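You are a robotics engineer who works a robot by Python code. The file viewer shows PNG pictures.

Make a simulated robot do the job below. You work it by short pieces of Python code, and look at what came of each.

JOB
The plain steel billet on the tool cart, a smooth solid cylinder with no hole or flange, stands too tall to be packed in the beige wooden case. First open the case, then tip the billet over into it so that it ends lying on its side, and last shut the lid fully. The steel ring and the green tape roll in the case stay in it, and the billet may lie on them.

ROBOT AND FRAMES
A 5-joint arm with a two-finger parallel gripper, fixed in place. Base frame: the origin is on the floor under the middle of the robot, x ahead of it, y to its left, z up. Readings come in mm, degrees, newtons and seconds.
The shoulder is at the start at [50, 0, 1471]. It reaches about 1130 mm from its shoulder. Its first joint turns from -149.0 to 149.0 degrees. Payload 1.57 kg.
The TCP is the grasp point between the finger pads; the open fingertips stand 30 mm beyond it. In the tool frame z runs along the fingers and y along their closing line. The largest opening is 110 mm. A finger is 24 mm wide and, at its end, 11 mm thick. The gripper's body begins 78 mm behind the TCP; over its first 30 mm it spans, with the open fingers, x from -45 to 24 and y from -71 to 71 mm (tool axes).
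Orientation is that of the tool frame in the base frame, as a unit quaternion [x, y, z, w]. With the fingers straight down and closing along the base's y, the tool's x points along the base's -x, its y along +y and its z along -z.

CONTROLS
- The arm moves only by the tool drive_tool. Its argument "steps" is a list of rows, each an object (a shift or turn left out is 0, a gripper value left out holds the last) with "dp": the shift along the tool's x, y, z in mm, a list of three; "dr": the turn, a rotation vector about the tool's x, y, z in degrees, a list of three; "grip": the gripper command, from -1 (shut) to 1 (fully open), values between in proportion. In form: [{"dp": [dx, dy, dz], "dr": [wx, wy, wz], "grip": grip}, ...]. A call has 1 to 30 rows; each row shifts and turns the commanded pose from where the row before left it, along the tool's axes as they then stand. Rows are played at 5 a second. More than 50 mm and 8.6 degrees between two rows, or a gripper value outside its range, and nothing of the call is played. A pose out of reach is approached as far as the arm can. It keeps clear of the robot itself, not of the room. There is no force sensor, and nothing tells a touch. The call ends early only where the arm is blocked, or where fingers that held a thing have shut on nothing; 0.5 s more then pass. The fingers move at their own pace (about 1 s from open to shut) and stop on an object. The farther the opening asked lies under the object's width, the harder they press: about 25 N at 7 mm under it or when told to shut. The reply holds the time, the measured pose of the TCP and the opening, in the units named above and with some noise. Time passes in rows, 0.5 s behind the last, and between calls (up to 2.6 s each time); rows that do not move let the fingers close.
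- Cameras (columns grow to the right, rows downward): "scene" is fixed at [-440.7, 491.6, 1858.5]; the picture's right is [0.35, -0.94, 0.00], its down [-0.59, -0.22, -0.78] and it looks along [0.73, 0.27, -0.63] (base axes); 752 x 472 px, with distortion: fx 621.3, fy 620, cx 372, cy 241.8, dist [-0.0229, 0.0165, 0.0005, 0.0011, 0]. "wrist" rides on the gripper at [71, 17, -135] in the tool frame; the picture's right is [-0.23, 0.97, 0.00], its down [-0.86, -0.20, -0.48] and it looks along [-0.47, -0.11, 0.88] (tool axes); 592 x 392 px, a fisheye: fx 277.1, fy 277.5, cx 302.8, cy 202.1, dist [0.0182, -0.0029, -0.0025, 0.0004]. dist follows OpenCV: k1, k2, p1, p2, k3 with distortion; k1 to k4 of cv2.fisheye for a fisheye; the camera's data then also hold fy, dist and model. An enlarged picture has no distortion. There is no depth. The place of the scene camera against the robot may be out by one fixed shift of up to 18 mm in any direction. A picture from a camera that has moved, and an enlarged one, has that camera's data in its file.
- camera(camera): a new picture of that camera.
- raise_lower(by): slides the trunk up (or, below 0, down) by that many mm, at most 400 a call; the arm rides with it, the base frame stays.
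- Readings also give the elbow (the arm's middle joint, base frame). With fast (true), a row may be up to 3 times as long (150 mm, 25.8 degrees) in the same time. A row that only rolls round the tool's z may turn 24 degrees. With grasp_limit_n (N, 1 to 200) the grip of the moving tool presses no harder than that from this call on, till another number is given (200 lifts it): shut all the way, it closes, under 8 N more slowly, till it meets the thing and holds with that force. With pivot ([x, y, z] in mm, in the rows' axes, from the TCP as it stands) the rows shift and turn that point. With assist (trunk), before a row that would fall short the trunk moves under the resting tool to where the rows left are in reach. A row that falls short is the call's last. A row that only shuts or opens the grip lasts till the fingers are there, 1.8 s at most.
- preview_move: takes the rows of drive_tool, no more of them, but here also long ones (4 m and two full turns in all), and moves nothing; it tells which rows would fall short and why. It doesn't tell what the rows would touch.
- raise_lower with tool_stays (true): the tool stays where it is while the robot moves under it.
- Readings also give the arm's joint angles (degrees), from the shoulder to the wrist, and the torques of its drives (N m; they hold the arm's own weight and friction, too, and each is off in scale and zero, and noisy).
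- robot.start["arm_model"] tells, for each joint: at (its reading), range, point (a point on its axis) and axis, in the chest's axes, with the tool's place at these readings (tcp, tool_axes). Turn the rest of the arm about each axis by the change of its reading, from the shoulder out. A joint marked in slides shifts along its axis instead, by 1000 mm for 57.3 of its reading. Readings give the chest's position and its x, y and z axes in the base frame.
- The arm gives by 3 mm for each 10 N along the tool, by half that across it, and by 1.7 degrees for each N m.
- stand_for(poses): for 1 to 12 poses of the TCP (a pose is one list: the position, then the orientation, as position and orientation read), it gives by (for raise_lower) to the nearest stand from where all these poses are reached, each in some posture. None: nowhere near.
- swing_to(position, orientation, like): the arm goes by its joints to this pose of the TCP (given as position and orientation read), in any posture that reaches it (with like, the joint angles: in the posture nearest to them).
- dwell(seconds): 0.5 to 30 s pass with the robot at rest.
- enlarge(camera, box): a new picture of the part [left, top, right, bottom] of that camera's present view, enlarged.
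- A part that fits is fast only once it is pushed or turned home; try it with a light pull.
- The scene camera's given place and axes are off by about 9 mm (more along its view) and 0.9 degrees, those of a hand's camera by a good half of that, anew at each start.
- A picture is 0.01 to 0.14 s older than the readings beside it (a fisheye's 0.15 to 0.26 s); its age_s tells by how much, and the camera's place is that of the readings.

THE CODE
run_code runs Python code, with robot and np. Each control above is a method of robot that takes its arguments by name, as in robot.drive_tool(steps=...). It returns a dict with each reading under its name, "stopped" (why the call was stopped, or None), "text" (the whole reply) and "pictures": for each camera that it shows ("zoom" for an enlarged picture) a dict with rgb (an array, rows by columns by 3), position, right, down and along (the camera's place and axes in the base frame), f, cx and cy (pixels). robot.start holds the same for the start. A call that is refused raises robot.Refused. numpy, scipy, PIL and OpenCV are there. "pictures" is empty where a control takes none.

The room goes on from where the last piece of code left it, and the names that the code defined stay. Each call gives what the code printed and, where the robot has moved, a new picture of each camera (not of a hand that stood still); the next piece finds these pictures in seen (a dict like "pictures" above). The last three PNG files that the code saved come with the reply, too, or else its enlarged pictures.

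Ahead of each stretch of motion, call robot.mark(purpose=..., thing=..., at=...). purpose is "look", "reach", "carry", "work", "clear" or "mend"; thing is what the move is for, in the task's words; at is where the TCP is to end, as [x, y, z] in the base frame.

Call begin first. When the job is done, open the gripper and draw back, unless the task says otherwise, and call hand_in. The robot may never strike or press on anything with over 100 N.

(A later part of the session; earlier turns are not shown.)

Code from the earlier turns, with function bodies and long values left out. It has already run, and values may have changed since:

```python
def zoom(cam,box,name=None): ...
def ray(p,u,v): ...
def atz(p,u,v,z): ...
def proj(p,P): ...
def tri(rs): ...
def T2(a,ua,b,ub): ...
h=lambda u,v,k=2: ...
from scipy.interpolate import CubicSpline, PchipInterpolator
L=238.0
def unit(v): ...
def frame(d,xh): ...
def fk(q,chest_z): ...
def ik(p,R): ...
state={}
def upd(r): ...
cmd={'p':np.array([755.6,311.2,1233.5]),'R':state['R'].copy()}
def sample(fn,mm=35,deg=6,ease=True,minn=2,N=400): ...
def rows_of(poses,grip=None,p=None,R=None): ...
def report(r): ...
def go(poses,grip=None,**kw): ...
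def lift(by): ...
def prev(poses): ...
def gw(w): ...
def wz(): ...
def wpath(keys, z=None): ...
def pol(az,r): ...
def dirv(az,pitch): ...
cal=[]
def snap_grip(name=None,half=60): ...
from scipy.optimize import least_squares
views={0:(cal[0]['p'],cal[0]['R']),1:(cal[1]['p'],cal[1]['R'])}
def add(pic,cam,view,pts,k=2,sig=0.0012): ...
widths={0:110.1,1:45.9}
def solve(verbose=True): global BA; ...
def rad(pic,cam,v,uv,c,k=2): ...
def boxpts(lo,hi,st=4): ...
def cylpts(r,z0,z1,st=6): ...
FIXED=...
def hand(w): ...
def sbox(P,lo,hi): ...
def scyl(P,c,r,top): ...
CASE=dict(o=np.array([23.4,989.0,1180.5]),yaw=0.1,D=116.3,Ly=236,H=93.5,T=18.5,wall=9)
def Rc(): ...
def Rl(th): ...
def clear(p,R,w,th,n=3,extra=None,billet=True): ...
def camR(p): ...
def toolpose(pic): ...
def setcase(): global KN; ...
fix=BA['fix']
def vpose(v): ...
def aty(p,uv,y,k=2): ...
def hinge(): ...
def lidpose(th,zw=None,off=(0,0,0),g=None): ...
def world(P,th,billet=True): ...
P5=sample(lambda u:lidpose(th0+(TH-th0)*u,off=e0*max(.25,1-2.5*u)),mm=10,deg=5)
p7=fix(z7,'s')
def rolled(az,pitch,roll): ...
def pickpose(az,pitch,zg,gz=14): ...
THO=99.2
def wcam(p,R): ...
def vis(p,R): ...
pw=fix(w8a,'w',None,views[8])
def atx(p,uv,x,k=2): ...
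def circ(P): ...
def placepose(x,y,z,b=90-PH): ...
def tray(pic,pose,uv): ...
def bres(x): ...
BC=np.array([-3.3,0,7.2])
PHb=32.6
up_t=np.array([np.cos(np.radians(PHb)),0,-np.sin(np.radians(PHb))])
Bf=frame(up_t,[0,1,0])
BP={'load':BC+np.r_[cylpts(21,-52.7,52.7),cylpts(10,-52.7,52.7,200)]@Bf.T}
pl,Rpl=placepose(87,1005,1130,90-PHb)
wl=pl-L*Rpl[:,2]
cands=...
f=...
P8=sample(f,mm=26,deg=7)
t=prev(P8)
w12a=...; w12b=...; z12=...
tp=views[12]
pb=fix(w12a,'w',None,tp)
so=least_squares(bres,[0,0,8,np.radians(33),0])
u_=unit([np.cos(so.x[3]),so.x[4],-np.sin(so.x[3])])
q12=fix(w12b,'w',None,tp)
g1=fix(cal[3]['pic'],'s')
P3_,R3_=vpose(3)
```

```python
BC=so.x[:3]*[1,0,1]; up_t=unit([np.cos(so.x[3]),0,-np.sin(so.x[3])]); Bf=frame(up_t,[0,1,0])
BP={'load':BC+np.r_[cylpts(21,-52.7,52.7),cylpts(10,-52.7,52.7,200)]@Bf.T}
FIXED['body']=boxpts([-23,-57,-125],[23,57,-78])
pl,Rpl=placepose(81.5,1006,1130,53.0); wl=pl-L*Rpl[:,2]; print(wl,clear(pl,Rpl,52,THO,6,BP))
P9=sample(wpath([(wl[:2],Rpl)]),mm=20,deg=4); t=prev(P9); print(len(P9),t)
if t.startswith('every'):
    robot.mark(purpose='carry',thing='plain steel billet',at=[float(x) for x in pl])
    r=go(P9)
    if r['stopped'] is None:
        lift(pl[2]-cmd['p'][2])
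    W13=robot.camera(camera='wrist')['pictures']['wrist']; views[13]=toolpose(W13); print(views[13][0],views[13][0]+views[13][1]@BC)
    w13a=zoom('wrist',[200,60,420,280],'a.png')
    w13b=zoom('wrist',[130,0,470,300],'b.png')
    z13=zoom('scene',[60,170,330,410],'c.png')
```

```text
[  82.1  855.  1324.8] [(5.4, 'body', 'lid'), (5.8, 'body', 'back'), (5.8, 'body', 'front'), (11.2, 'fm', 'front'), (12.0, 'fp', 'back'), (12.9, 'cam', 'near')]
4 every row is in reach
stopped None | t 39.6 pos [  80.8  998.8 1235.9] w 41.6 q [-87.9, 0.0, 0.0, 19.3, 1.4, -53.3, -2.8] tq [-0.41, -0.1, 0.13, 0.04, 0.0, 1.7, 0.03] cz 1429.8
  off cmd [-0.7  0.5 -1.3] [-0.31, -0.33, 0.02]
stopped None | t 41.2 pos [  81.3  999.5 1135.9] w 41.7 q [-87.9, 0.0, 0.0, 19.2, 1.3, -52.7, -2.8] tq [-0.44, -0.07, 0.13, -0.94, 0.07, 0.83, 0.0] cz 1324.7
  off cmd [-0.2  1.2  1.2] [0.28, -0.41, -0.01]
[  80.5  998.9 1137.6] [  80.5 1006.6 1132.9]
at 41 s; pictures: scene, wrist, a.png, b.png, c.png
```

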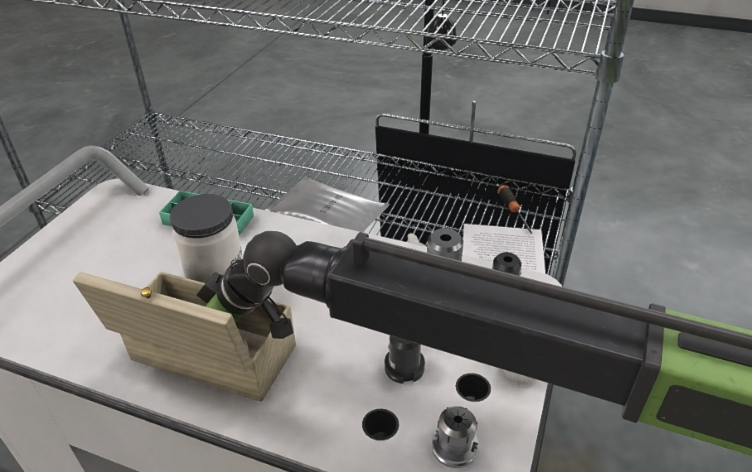

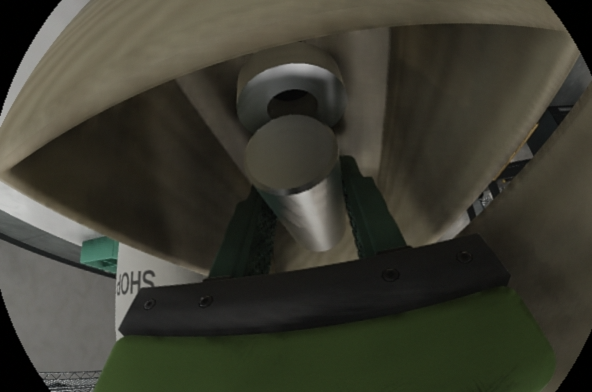

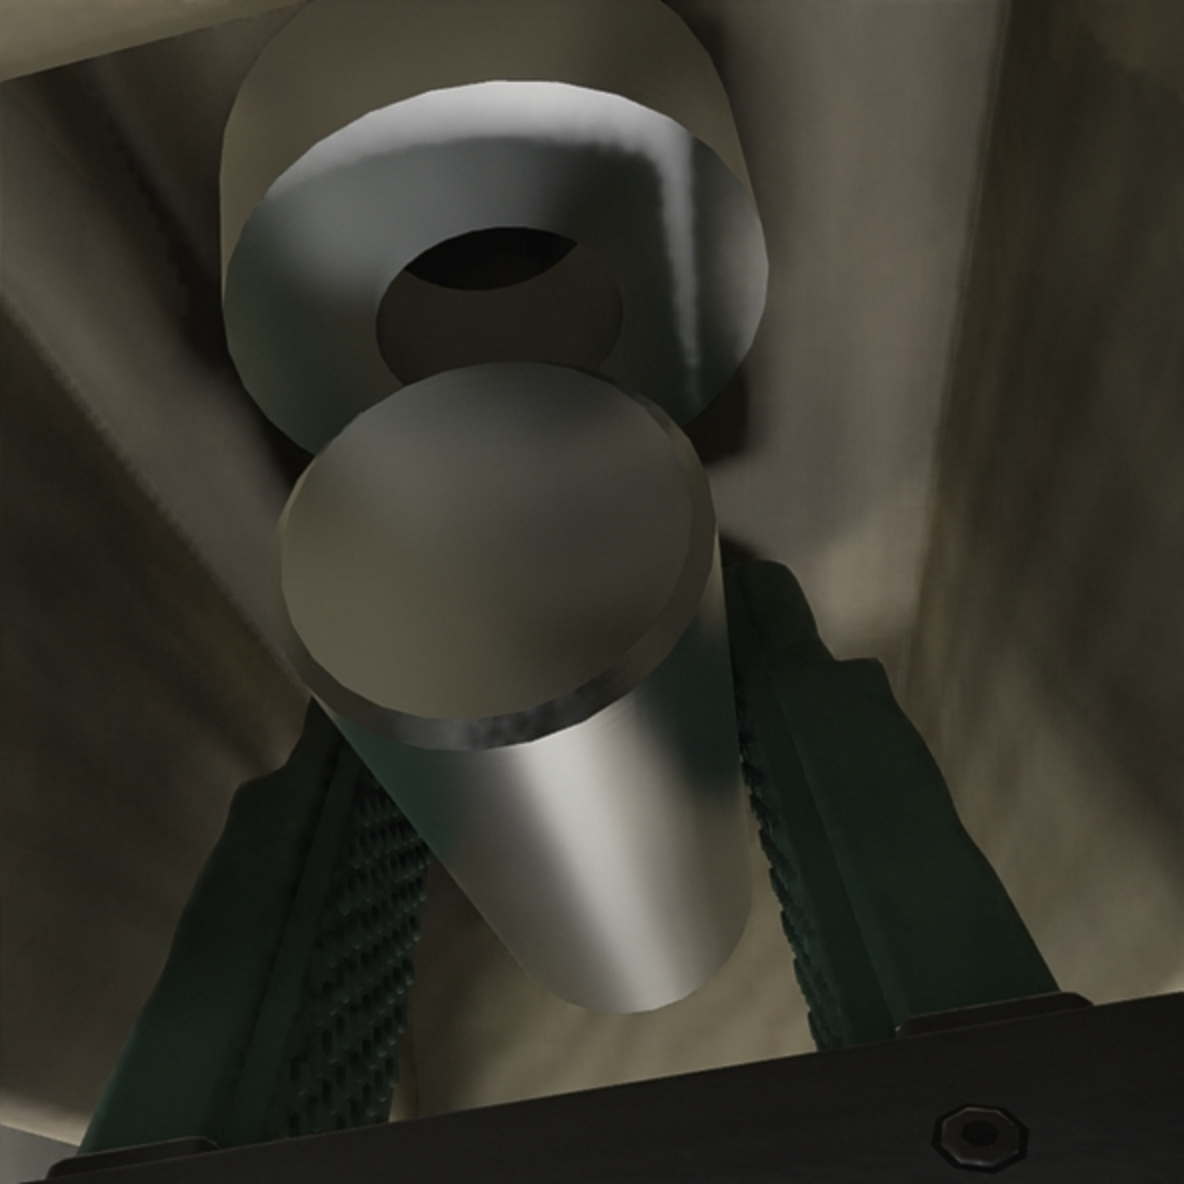

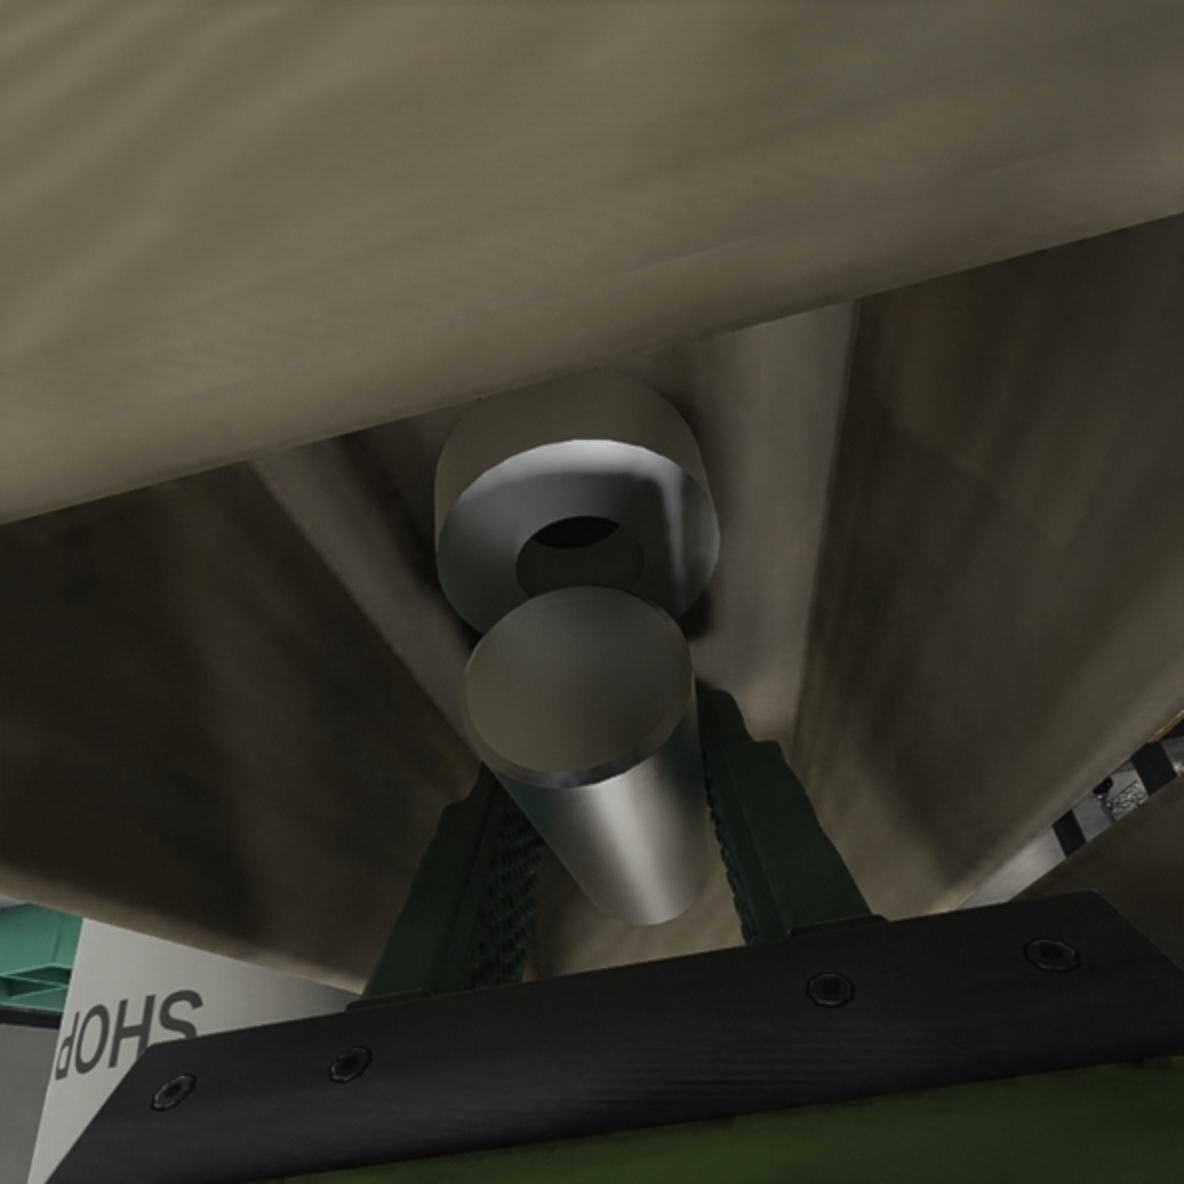

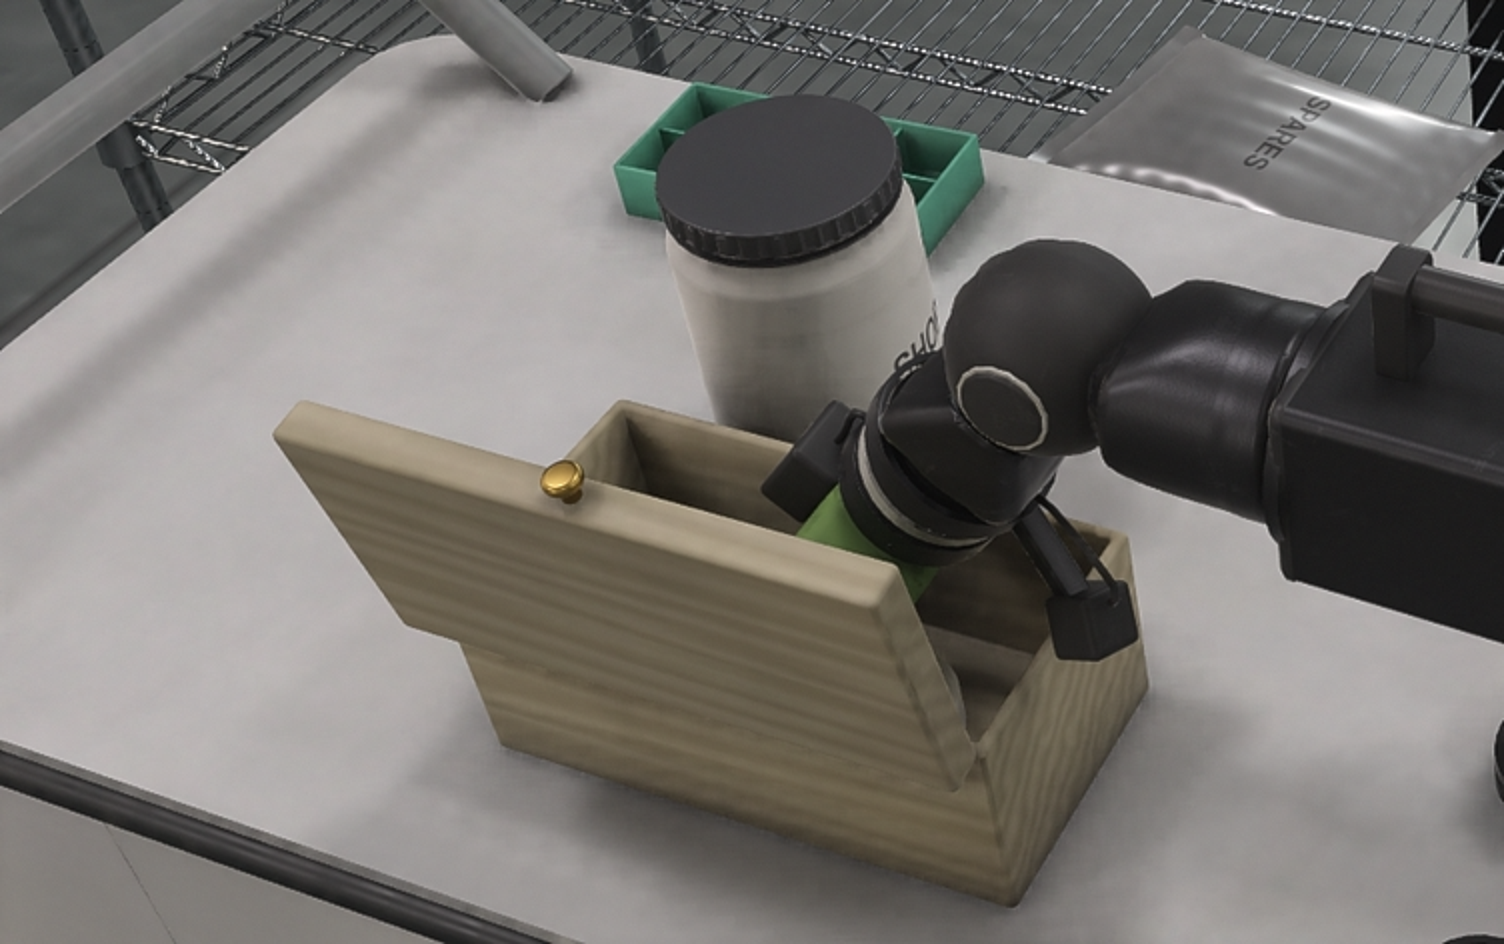

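```python
robot.mark(purpose='clear',thing='plain steel billet',at=[float(x) for x in cmd['p']+[0,0,46]])
q=(cmd['p'],cmd['R'])
r=go([q,q],grip=[gw(46),gw(53)])
if r['width']>50:
    lift(46)
W14=robot.camera(camera='wrist')['pictures']['wrist']; views[14]=toolpose(W14); print(views[14][0])
w14b=zoom('wrist',[170,0,440,270],'b.png')
z14=zoom('scene',[60,170,330,410],'c.png')
```

```text
stopped None | t 42.3 pos [  82.6  999.1 1133. ] w 52.6 q [-87.9, 0.0, 0.0, 19.3, 1.6, -53.2, -2.8] tq [0.2, -0.04, 0.12, 0.02, 0.05, 0.54, -0.01] cz 1323.9
  off cmd [ 1.1  0.8 -1.7] [-0.31, -0.13, -0.08]
stopped None | t 43.4 pos [  80.5  999.  1179.2] w 52.6 q [-87.9, 0.0, 0.0, 19.3, 1.6, -53.2, -2.8] tq [-0.23, -0.09, 0.13, -0.26, 0.01, 0.58, 0.02] cz 1369.8
  off cmd [-1.   0.7 -1.5] [-0.05, -0.08, 0.02]
[  79.8  998.4 1180.8]
at 43 s; pictures: scene, wrist, b.png, c.png
```

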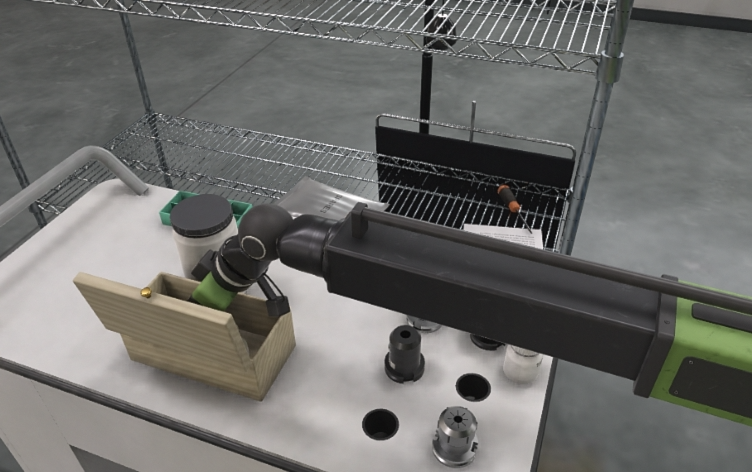

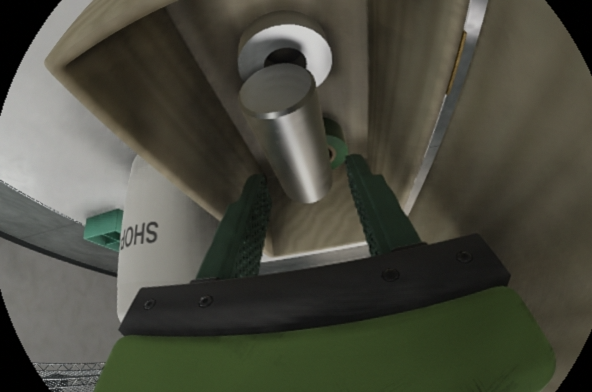

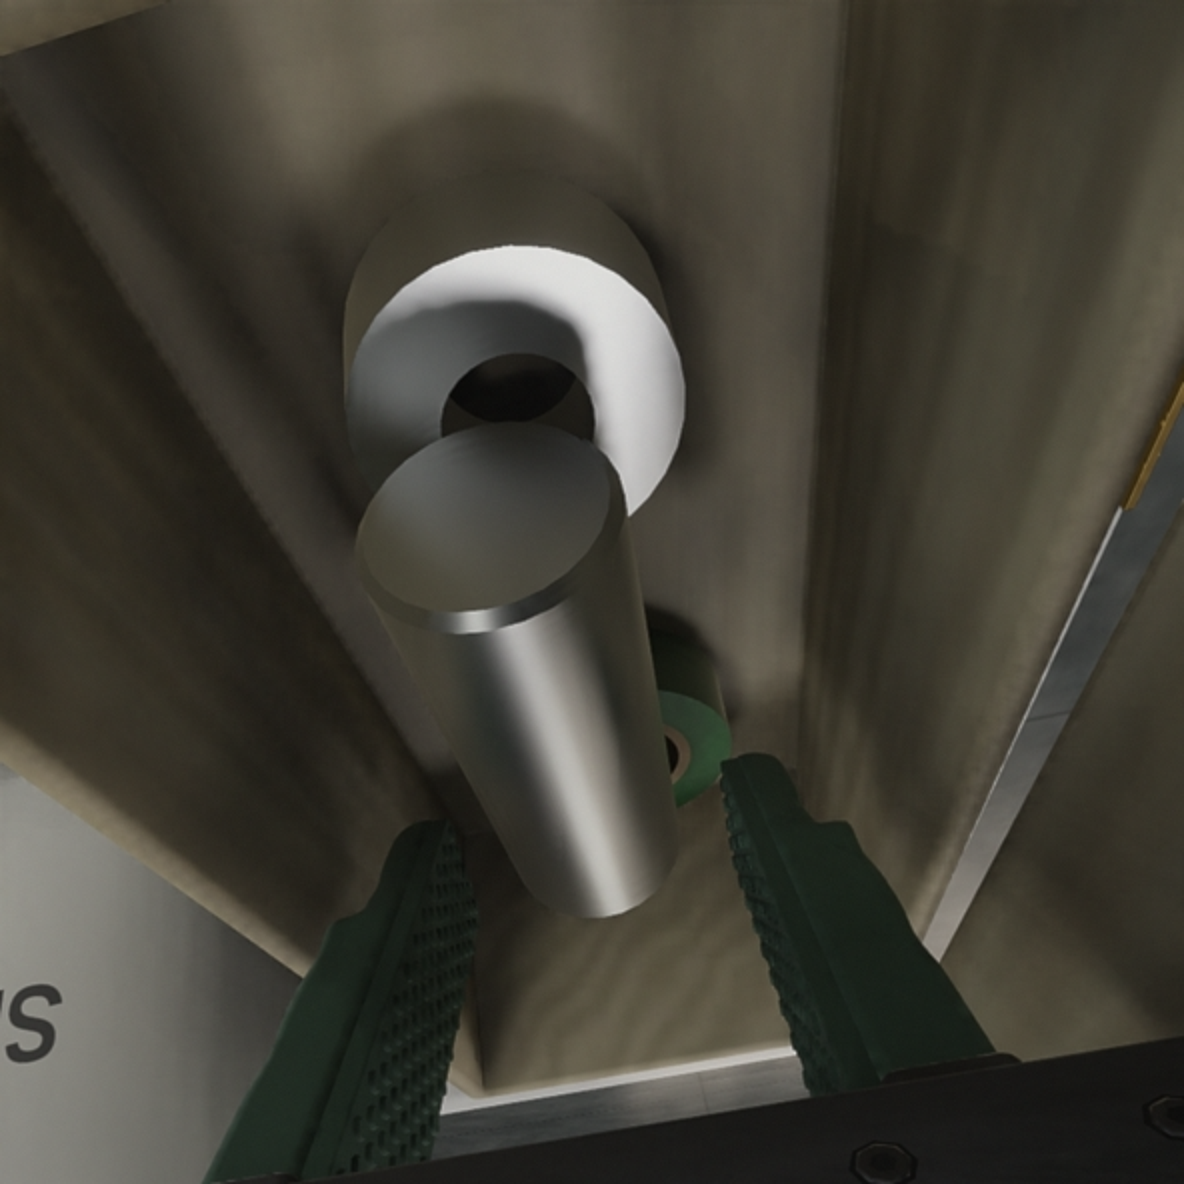

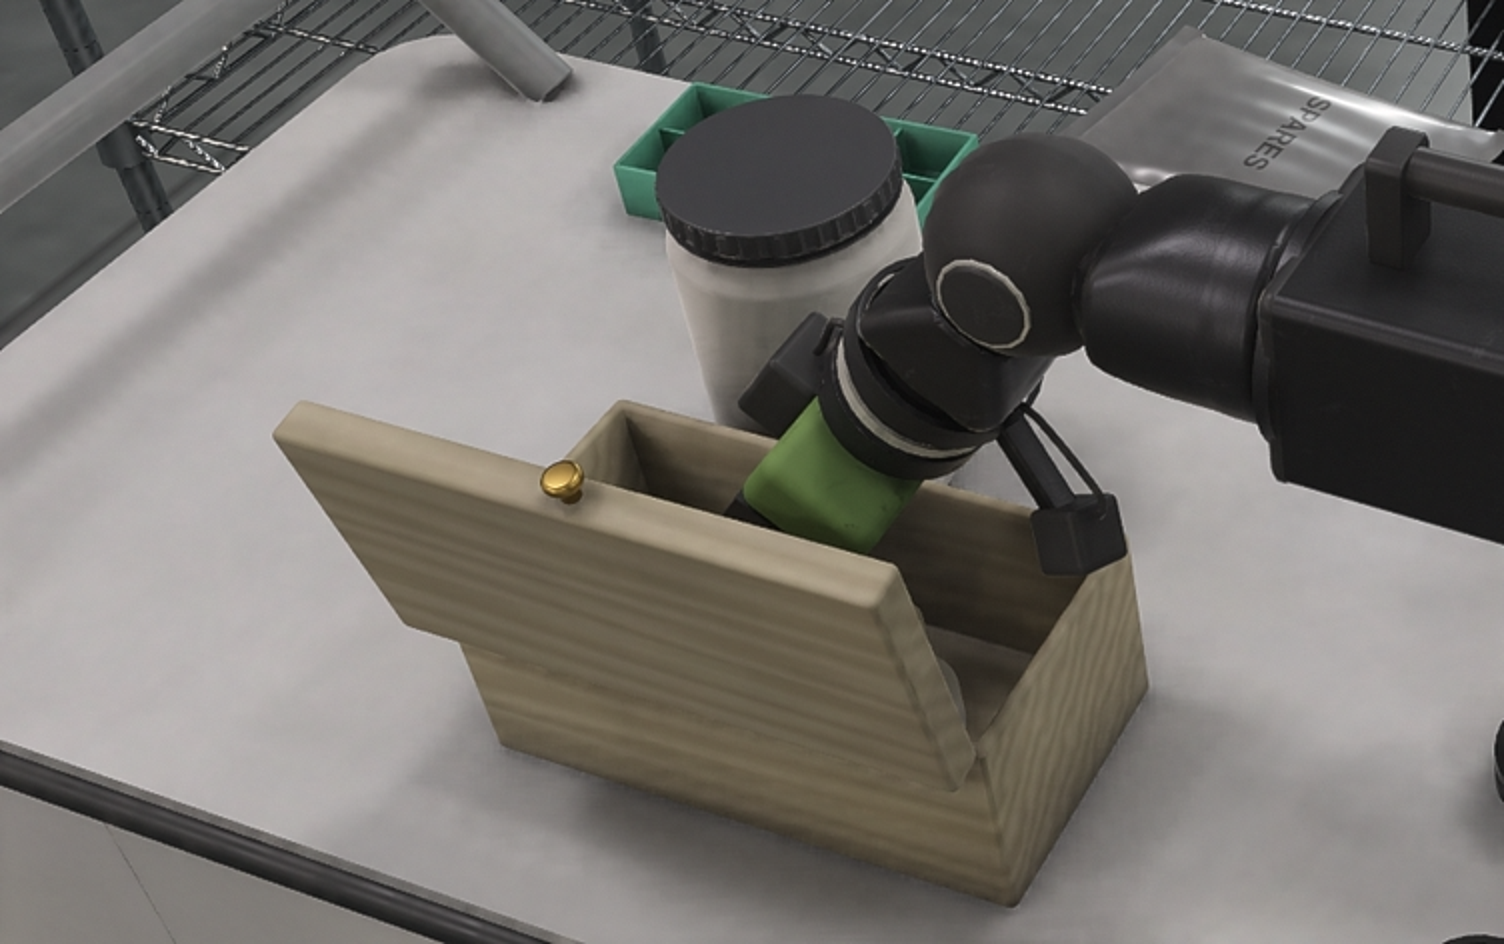

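```python
a=np.array([150.0+1187.1j,21.6+1195.9j,139.4+1196.5j,23.2+1195.3j]); b=np.array([-10.8+1305.7j,1.8+1176.7j,-17.7+1293.6j,4.8+1175.5j])
r_=np.vdot(a-a.mean(),b-b.mean()); r_/=abs(r_); hh=(b.mean()-r_*a.mean())/(1-r_); print(np.degrees(np.angle(r_)),hh,abs(a[0]-hh),abs(b[0]-hh))
print('knob now',aty(fix(z14,'s'),(562,480),991.5))
# where the hand truly was at the earlier release, by the scene picture
for uv,t in [((652,239),[-9.6,-33.9,30]),((513,434),[-9.6,33.9,30]),((993,188),[-22,-45.8,-86.8]),((819,471),[-22,45.8,-86.8])]:
    P=P5[-1][0]+P5[-1][1]@t; print(aty(p7,uv,P[1])-P)
cmd['p']=cmd['p']+[-.3,0.3,-0.8]; ZW=wz(); print(ZW)
```

```text
99.86711415430968 (20.46019632531852+1178.349028927255j) 129.83505008583407 131.13149777024822
knob now [ -11.3  991.5 1305.5]
[1.1 0.  0.6]
[0.2 0.  1.3]
[ 0.6 -0.   0.2]
[0.4 0.  0.3]
1369.9947366947388
at 43 s; pictures: none, as the robot has not moved
```

```python
cmd['p']=cmd['p']+[0,0,1.3]; ZW=wz()
HO=Rc().T@(np.array([20.5,CASE['o'][1],1178.4])-CASE['o']); KN=Rc().T@(np.array([150.6,991.5,1187.2])-CASE['o'])
Ko=np.array([-11.2,991.5,1305.5]); v=Ko-hinge(); k_=KN-HO; THO=np.degrees(np.arctan2(v[2],v[0])-np.arctan2(k_[2],k_[0])); eo=Ko-(hinge()+Rl(THO)@k_); print(THO,eo)
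DX=PchipInterpolator([-5,0,20,45,65,85,100],[-.19,-.17,-.04,.07,.09,.04,-.02])
pg,Rg=lidpose(THO,off=eo); wg=pg-L*Rg[:,2]; print(ik(pg,Rg))
f=wpath([((80,785),rolled(90,34,0)),((56,745),rolled(91,13,2)),((18,735),rolled(92,8,5)),((wg[0]+1.5,740),rolled(91.3,10,8.5)),(wg[:2],Rg)])
P10=sample(f,mm=26,deg=6)
ws=np.interp(np.arange(len(P10)),[0,4,8],[53,53,40])
for (p,R),w in zip(P10,ws): print(p,ik(p,R)[[0,1,3,4,5]],clear(p,R,w,THO,2))
t=prev(P10); print(t)
```

```text
100.1347408835552 [-0.1  0.6  0.6]
[  94.4  745.3 1371.3  -12.6  -14.2    2.5]
[  81.1  996.9 1186. ] [ 87.9 848.2   1.9 -51.2  -3. ] [(11.1, 'fp', 'back'), (11.2, 'fm', 'front')]
[  80.8  993.2 1196.2] [ 87.9 832.7   2.1 -47.4  -3.1] [(12.6, 'body', 'lid'), (15.2, 'fp', 'back')]
[  80.4  987.7 1212.8] [ 87.8 810.8   2.5 -41.8  -3.4] [(13.8, 'body', 'lid'), (16.7, 'fp', 'back')]
[  80.1  983.3 1231. ] [ 87.8 791.8   3.  -36.2  -3.8] [(15.3, 'body', 'lid'), (23.3, 'fp', 'lid')]
[  79.8  981.4 1250.5] [ 87.8 777.    3.6 -30.6  -4.1] [(16.9, 'body', 'lid'), (26.2, 'fp', 'lid')]
[  77.7  981.  1271.1] [ 87.9 765.7   4.5 -25.   -4.4] [(17.1, 'body', 'lid'), (29.3, 'fp', 'lid')]
[  70.9  980.3 1292.6] [ 88.4 756.1   5.4 -19.4  -4.6] [(13.0, 'body', 'lid'), (27.8, 'fp', 'lid')]
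[  57.2  978.  1312.6] [ 89.2 747.5   6.2 -14.4  -4.6] [(14.8, 'body', 'lid'), (19.5, 'fp', 'lid')]
[  38.8  974.  1328. ] [ 90.4 740.2   6.  -10.5  -3.6] [(14.0, 'fp', 'knob'), (16.8, 'fp', 'lid')]
[  16.8  970.6 1337.6] [ 91.9 735.7   0.6  -8.1   3.5] [(14.5, 'fp', 'knob'), (27.0, 'fp', 'lid')]
[  -5.1  972.9 1333.3] [ 93.8 739.8 -13.7  -9.5  21.6] [(16.8, 'fp', 'knob'), (20.1, 'fm', 'knob')]
[ -21.2  977.  1322.2] [ 95.2 747.2 -18.9 -12.6  25.6] [(2.8, 'fm', 'knob'), (5.4, 'fm', 'lid')]
[ -21.9  977.  1319.2] [ 95.2 748.  -17.5 -13.3  18.6] [(3.1, 'fm', 'knob'), (4.2, 'fm', 'lid')]
[ -18.5  976.  1317.2] [ 94.9 747.1 -15.2 -13.6  10.8] [(4.2, 'fm', 'lid'), (7.5, 'fm', 'knob')]
[ -14.5  974.9 1315.6] [ 94.6 746.  -13.5 -13.9   5.3] [(7.0, 'fm', 'lid'), (11.8, 'fm', 'knob')]
[ -11.6  974.1 1314.3] [ 94.4 745.3 -12.6 -14.2   2.5] [(9.6, 'fm', 'lid'), (11.6, 'fp', 'lid')]
every row is in reach
at 43 s; pictures: scene, wrist
```

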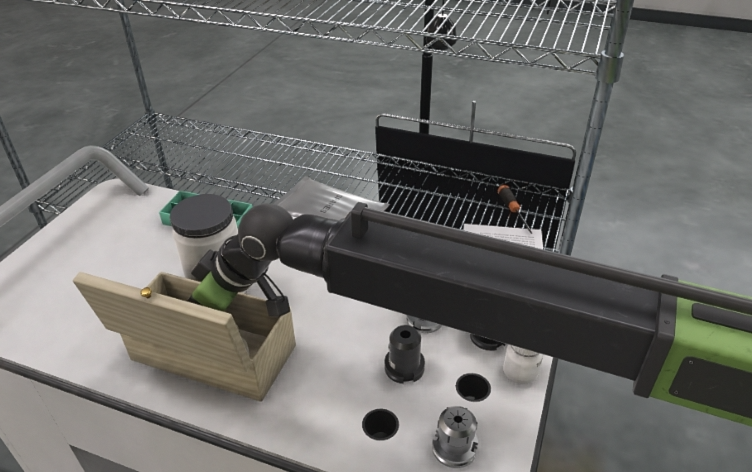

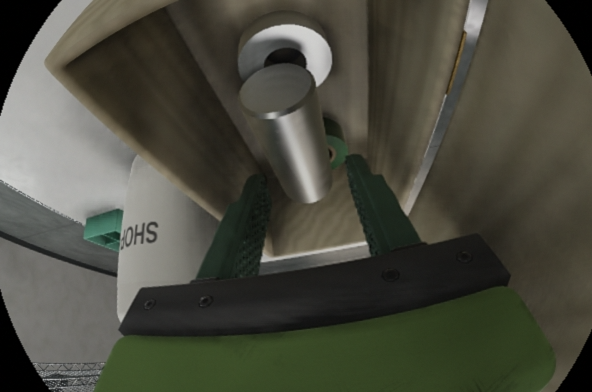

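```python
def params(p,R):
    d=R[:,2]; az=np.degrees(np.arctan2(d[1],d[0])); ph=np.degrees(np.arcsin(-d[2])); M=rolled(az,ph,0).T@R
    return [p[0],p[1],az,ph,np.degrees(np.arctan2(M[1,0],M[0,0]))]
def tpath(keys):
    K=np.array([params(cmd['p'],cmd['R'])]+keys,float); z=wz()
    t=np.r_[0,np.cumsum(np.linalg.norm(np.diff(K,axis=0)*[1,1,2,4,1],axis=1))]; c=PchipInterpolator(t/t[-1],K)
    def fn(u):
        k=c(u); R=rolled(*k[2:]); return np.array([k[0],k[1],z+L*R[2,2]]),R
    return fn
kg=params(pg,Rg); print(kg)
f=tpath([[80,984,90.5,30,0],[62,974,90.8,13.5,2],[22,970,91,7.8,6],[kg[0]+4,971,kg[2],9.8,9],kg])
P10=sample(f,mm=25,deg=6)
ws=np.interp(np.arange(len(P10)),[0,3,7],[53,53,40])
cl=[clear(*f(u),44,THO,1)[0] for u in np.linspace(0,1,50)]; t=prev(P10); print(len(P10),min(cl),t)
if min(cl)[0]>8 and t.startswith('every'):
    robot.mark(purpose='reach',thing='knob of the case lid',at=[float(x) for x in pg])
    go(P10,grip=[gw(w) for w in ws])
    W15=robot.camera(camera='wrist')['pictures']['wrist']; print(toolpose(W15)[0])
    z15=zoom('scene',[70,240,250,355],'c.png')
```

```text
[np.float64(-11.644450659630651), np.float64(974.0976576117081), np.float64(91.21723816229634), np.float64(13.84464474256292), np.float64(-10.421954591685768)]
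16 (11.6, 'body', 'lid') every row is in reach
stopped None | t 47.3 pos [ -12.7  974.2 1314.1] w 39.6 q [-94.4, 0.0, 0.0, 12.9, -12.8, -14.2, 2.8] tq [0.35, -0.11, 0.13, 0.0, -0.01, 0.78, -0.02] cz 1369.7
  off cmd [-1.1  0.1 -0.2] [0.06, -0.01, 0.01]
[ -13.7  972.6 1313.3]
at 47 s; pictures: scene, wrist, c.png
```

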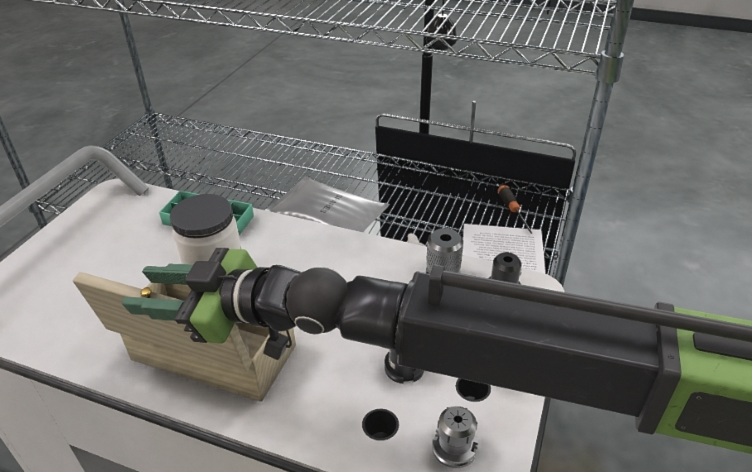

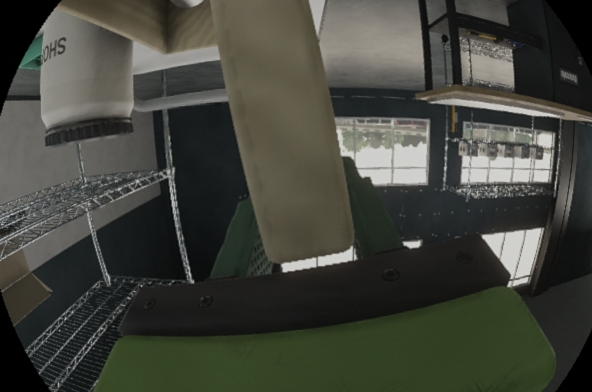

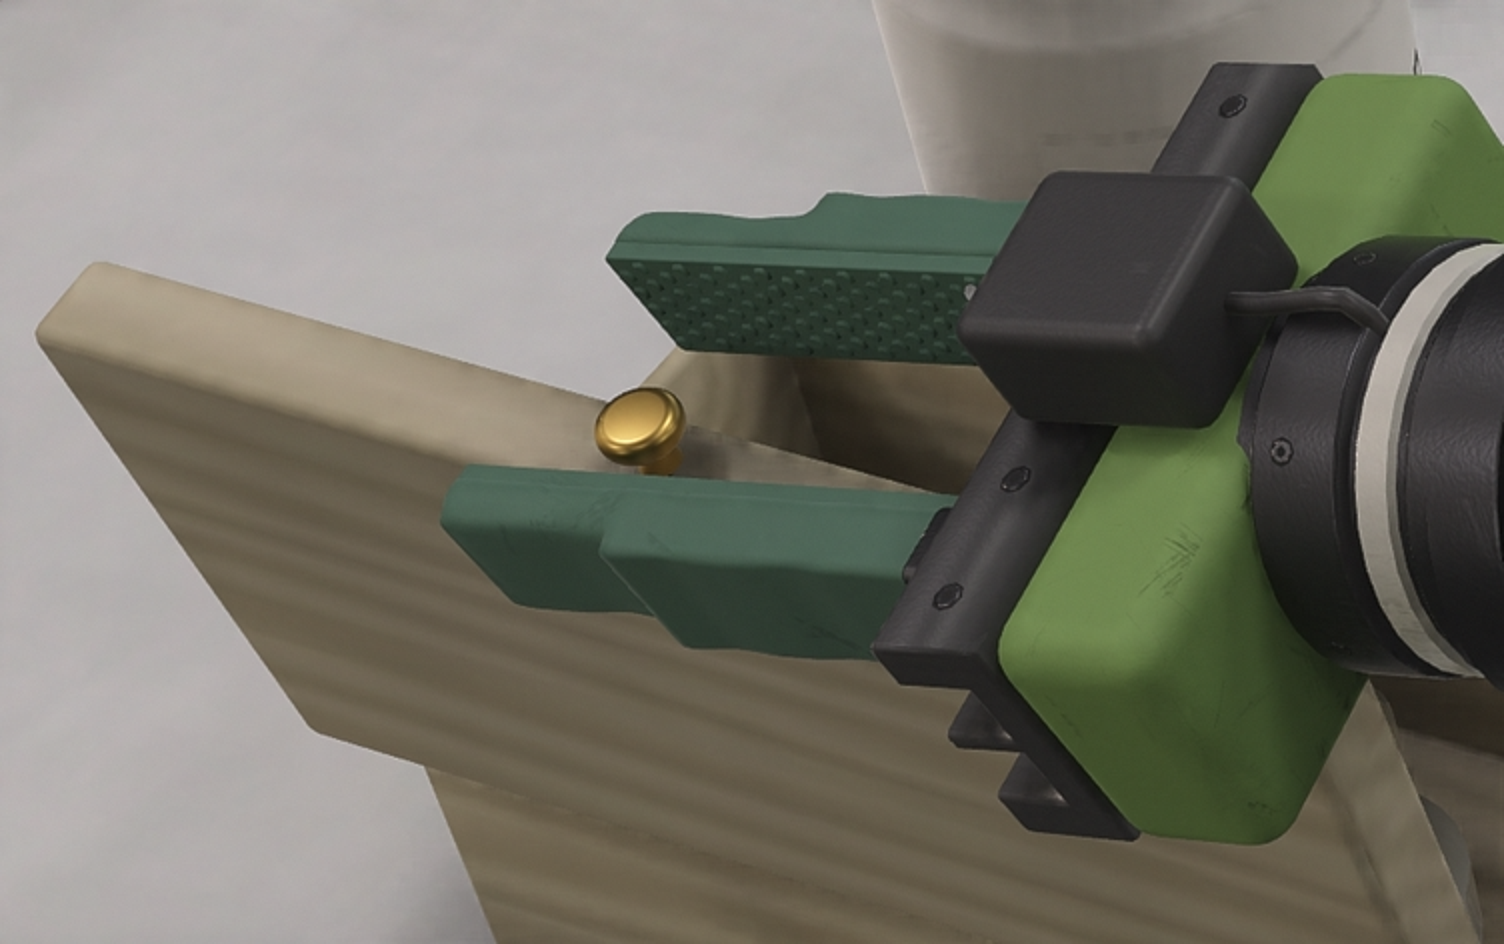

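```python
p15=fix(z15,'s')
print([aty(p15,uv,(cmd['p']+cmd['R']@t)[1])-(cmd['p']+cmd['R']@t) for uv,t in [((606,259),[-9.6,-20.8,30]),((1232,105),[-22,-45.8,-86.8]),((947,596),[-22,45.8,-86.8])]],cmd['R'].T@(aty(p15,(640,427),991.5)-cmd['p']))
P11=sample(lambda u:lidpose(THO+(-0.2-THO)*u,off=eo*(1-u)),mm=10.5,deg=5); t=prev(P11); print(len(P11),t)
print(min(min(c for c in clear(p,R,14,0,60) if c[2]=='jar') for p,R in P11[-8:]))
if t.startswith('every') and len(P11)<=30:
    r=go([(cmd['p'],cmd['R'])],grip=-1,grasp_limit_n=6)
    if 11<r['width']<16:
        robot.mark(purpose='work',thing='lid of the wooden case',at=[float(x) for x in P11[-1][0]])
        go(P11)
    W16=robot.camera(camera='wrist')['pictures']['wrist']; print(toolpose(W16)[0])
    w16=zoom('wrist',[235,110,365,220],'b.png')
    z16=zoom('scene',[100,255,310,405],'c.png')
```

```text
[array([0.8, 0. , 1. ]), array([0.7, 0. , 0.4]), array([0.3, 0. , 0.6])] [ 4.6 -0.1 19. ]
27 every row is in reach
(13.4, 'fp', 'jar')
stopped None | t 49.0 pos [ -12.3  974.2 1313.6] w 18.5 q [-94.4, 0.0, 0.0, 12.9, -13.3, -14.3, 3.3] tq [-0.46, -0.07, 0.12, 0.09, -0.1, 1.07, 0.01] cz 1369.7
  off cmd [-0.7  0.1 -0.7] [-0.22, -0.08, -0.06]
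[ -13.6  973.9 1313.3]
at 49 s; pictures: scene, wrist, b.png, c.png
```

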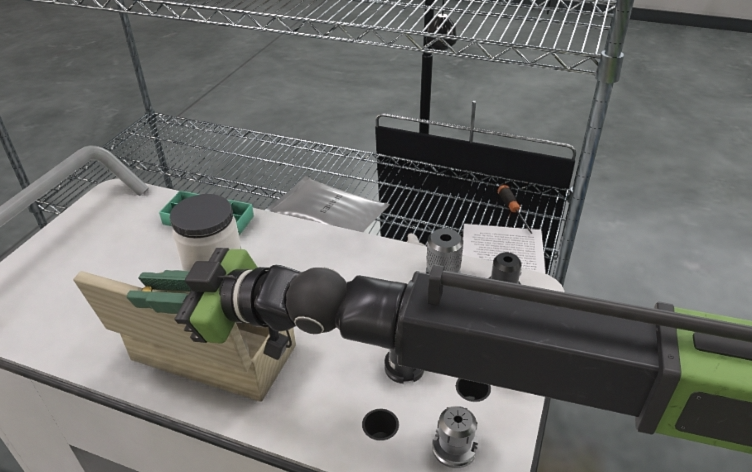

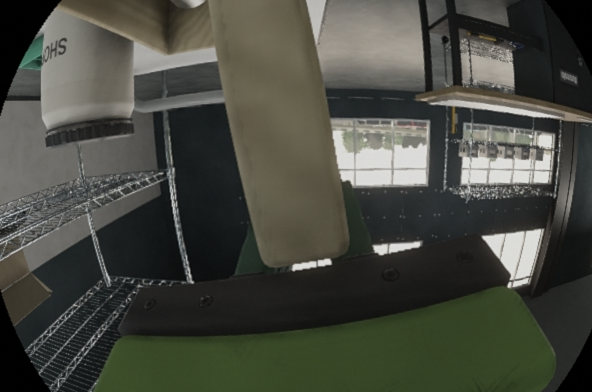

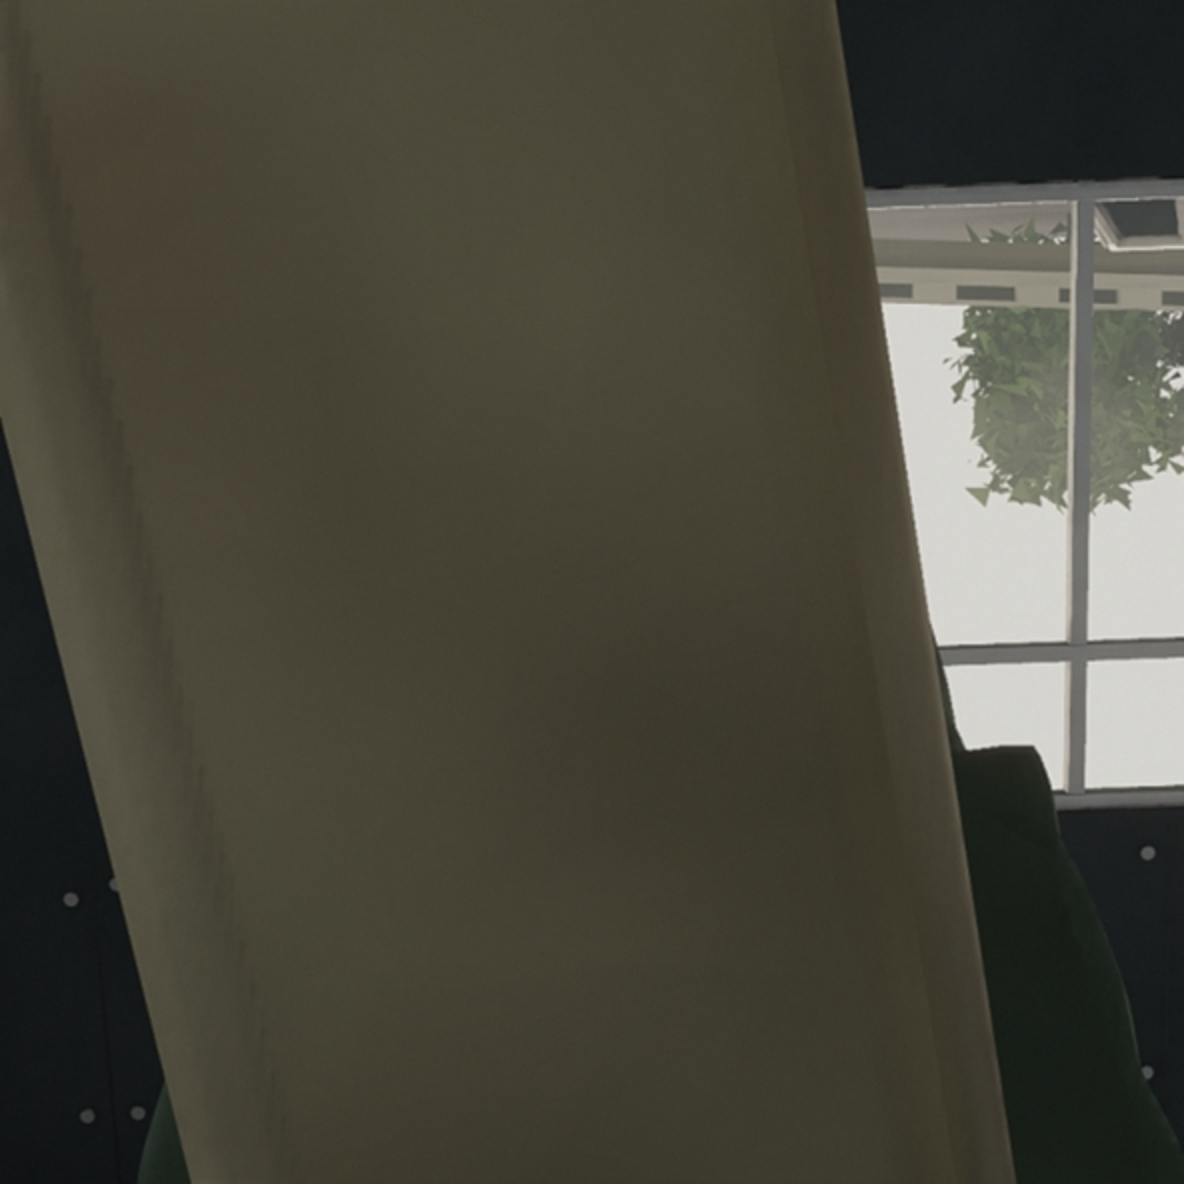

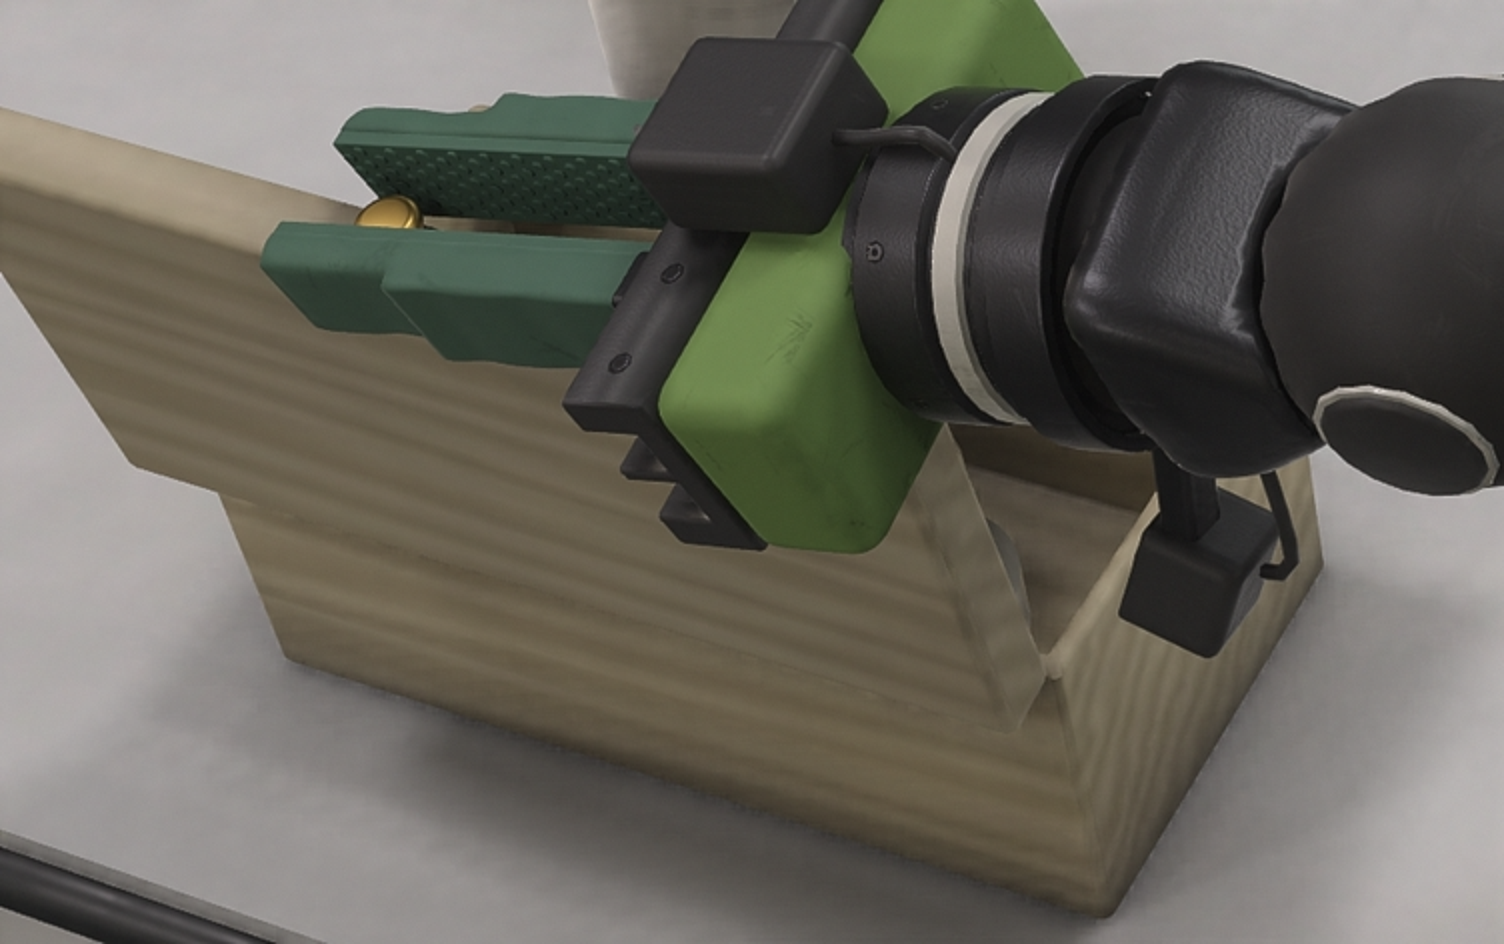

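```python
G=np.array([6.4,0,20.0])
q=lidpose(THO,off=eo)
robot.mark(purpose='mend',thing='knob of the case lid',at=[float(x) for x in q[0]])
r=go([(cmd['p'],cmd['R']),q,q,q],grip=[gw(24),gw(24),gw(24),-1],grasp_limit_n=6)
P11=sample(lambda u:lidpose(THO+(-0.2-THO)*u,off=eo*(1-u)),mm=10.5,deg=5); t=prev(P11); print(len(P11),t)
if 11<r['width']<16 and t.startswith('every') and len(P11)<=30:
    robot.mark(purpose='work',thing='lid of the wooden case',at=[float(x) for x in P11[-1][0]])
    go(P11)
W16=robot.camera(camera='wrist')['pictures']['wrist']; print(toolpose(W16)[0])
w16=zoom('wrist',[235,110,365,220],'b.png')
z16=zoom('scene',[100,255,310,405],'c.png')
```

```text
stopped None | t 51.1 pos [ -12.   973.4 1314.3] w 18.0 q [-94.5, 0.0, 0.0, 12.9, -15.0, -14.0, 4.6] tq [-0.44, -0.06, 0.15, 0.07, -0.15, 0.79, 0.05] cz 1369.7
  off cmd [-0.  -0.1 -1.9] [0.02, -0.32, -0.08]
27 every row is in reach
[ -14.6  972.8 1314.6]
at 51 s; pictures: scene, wrist, b.png, c.png
```

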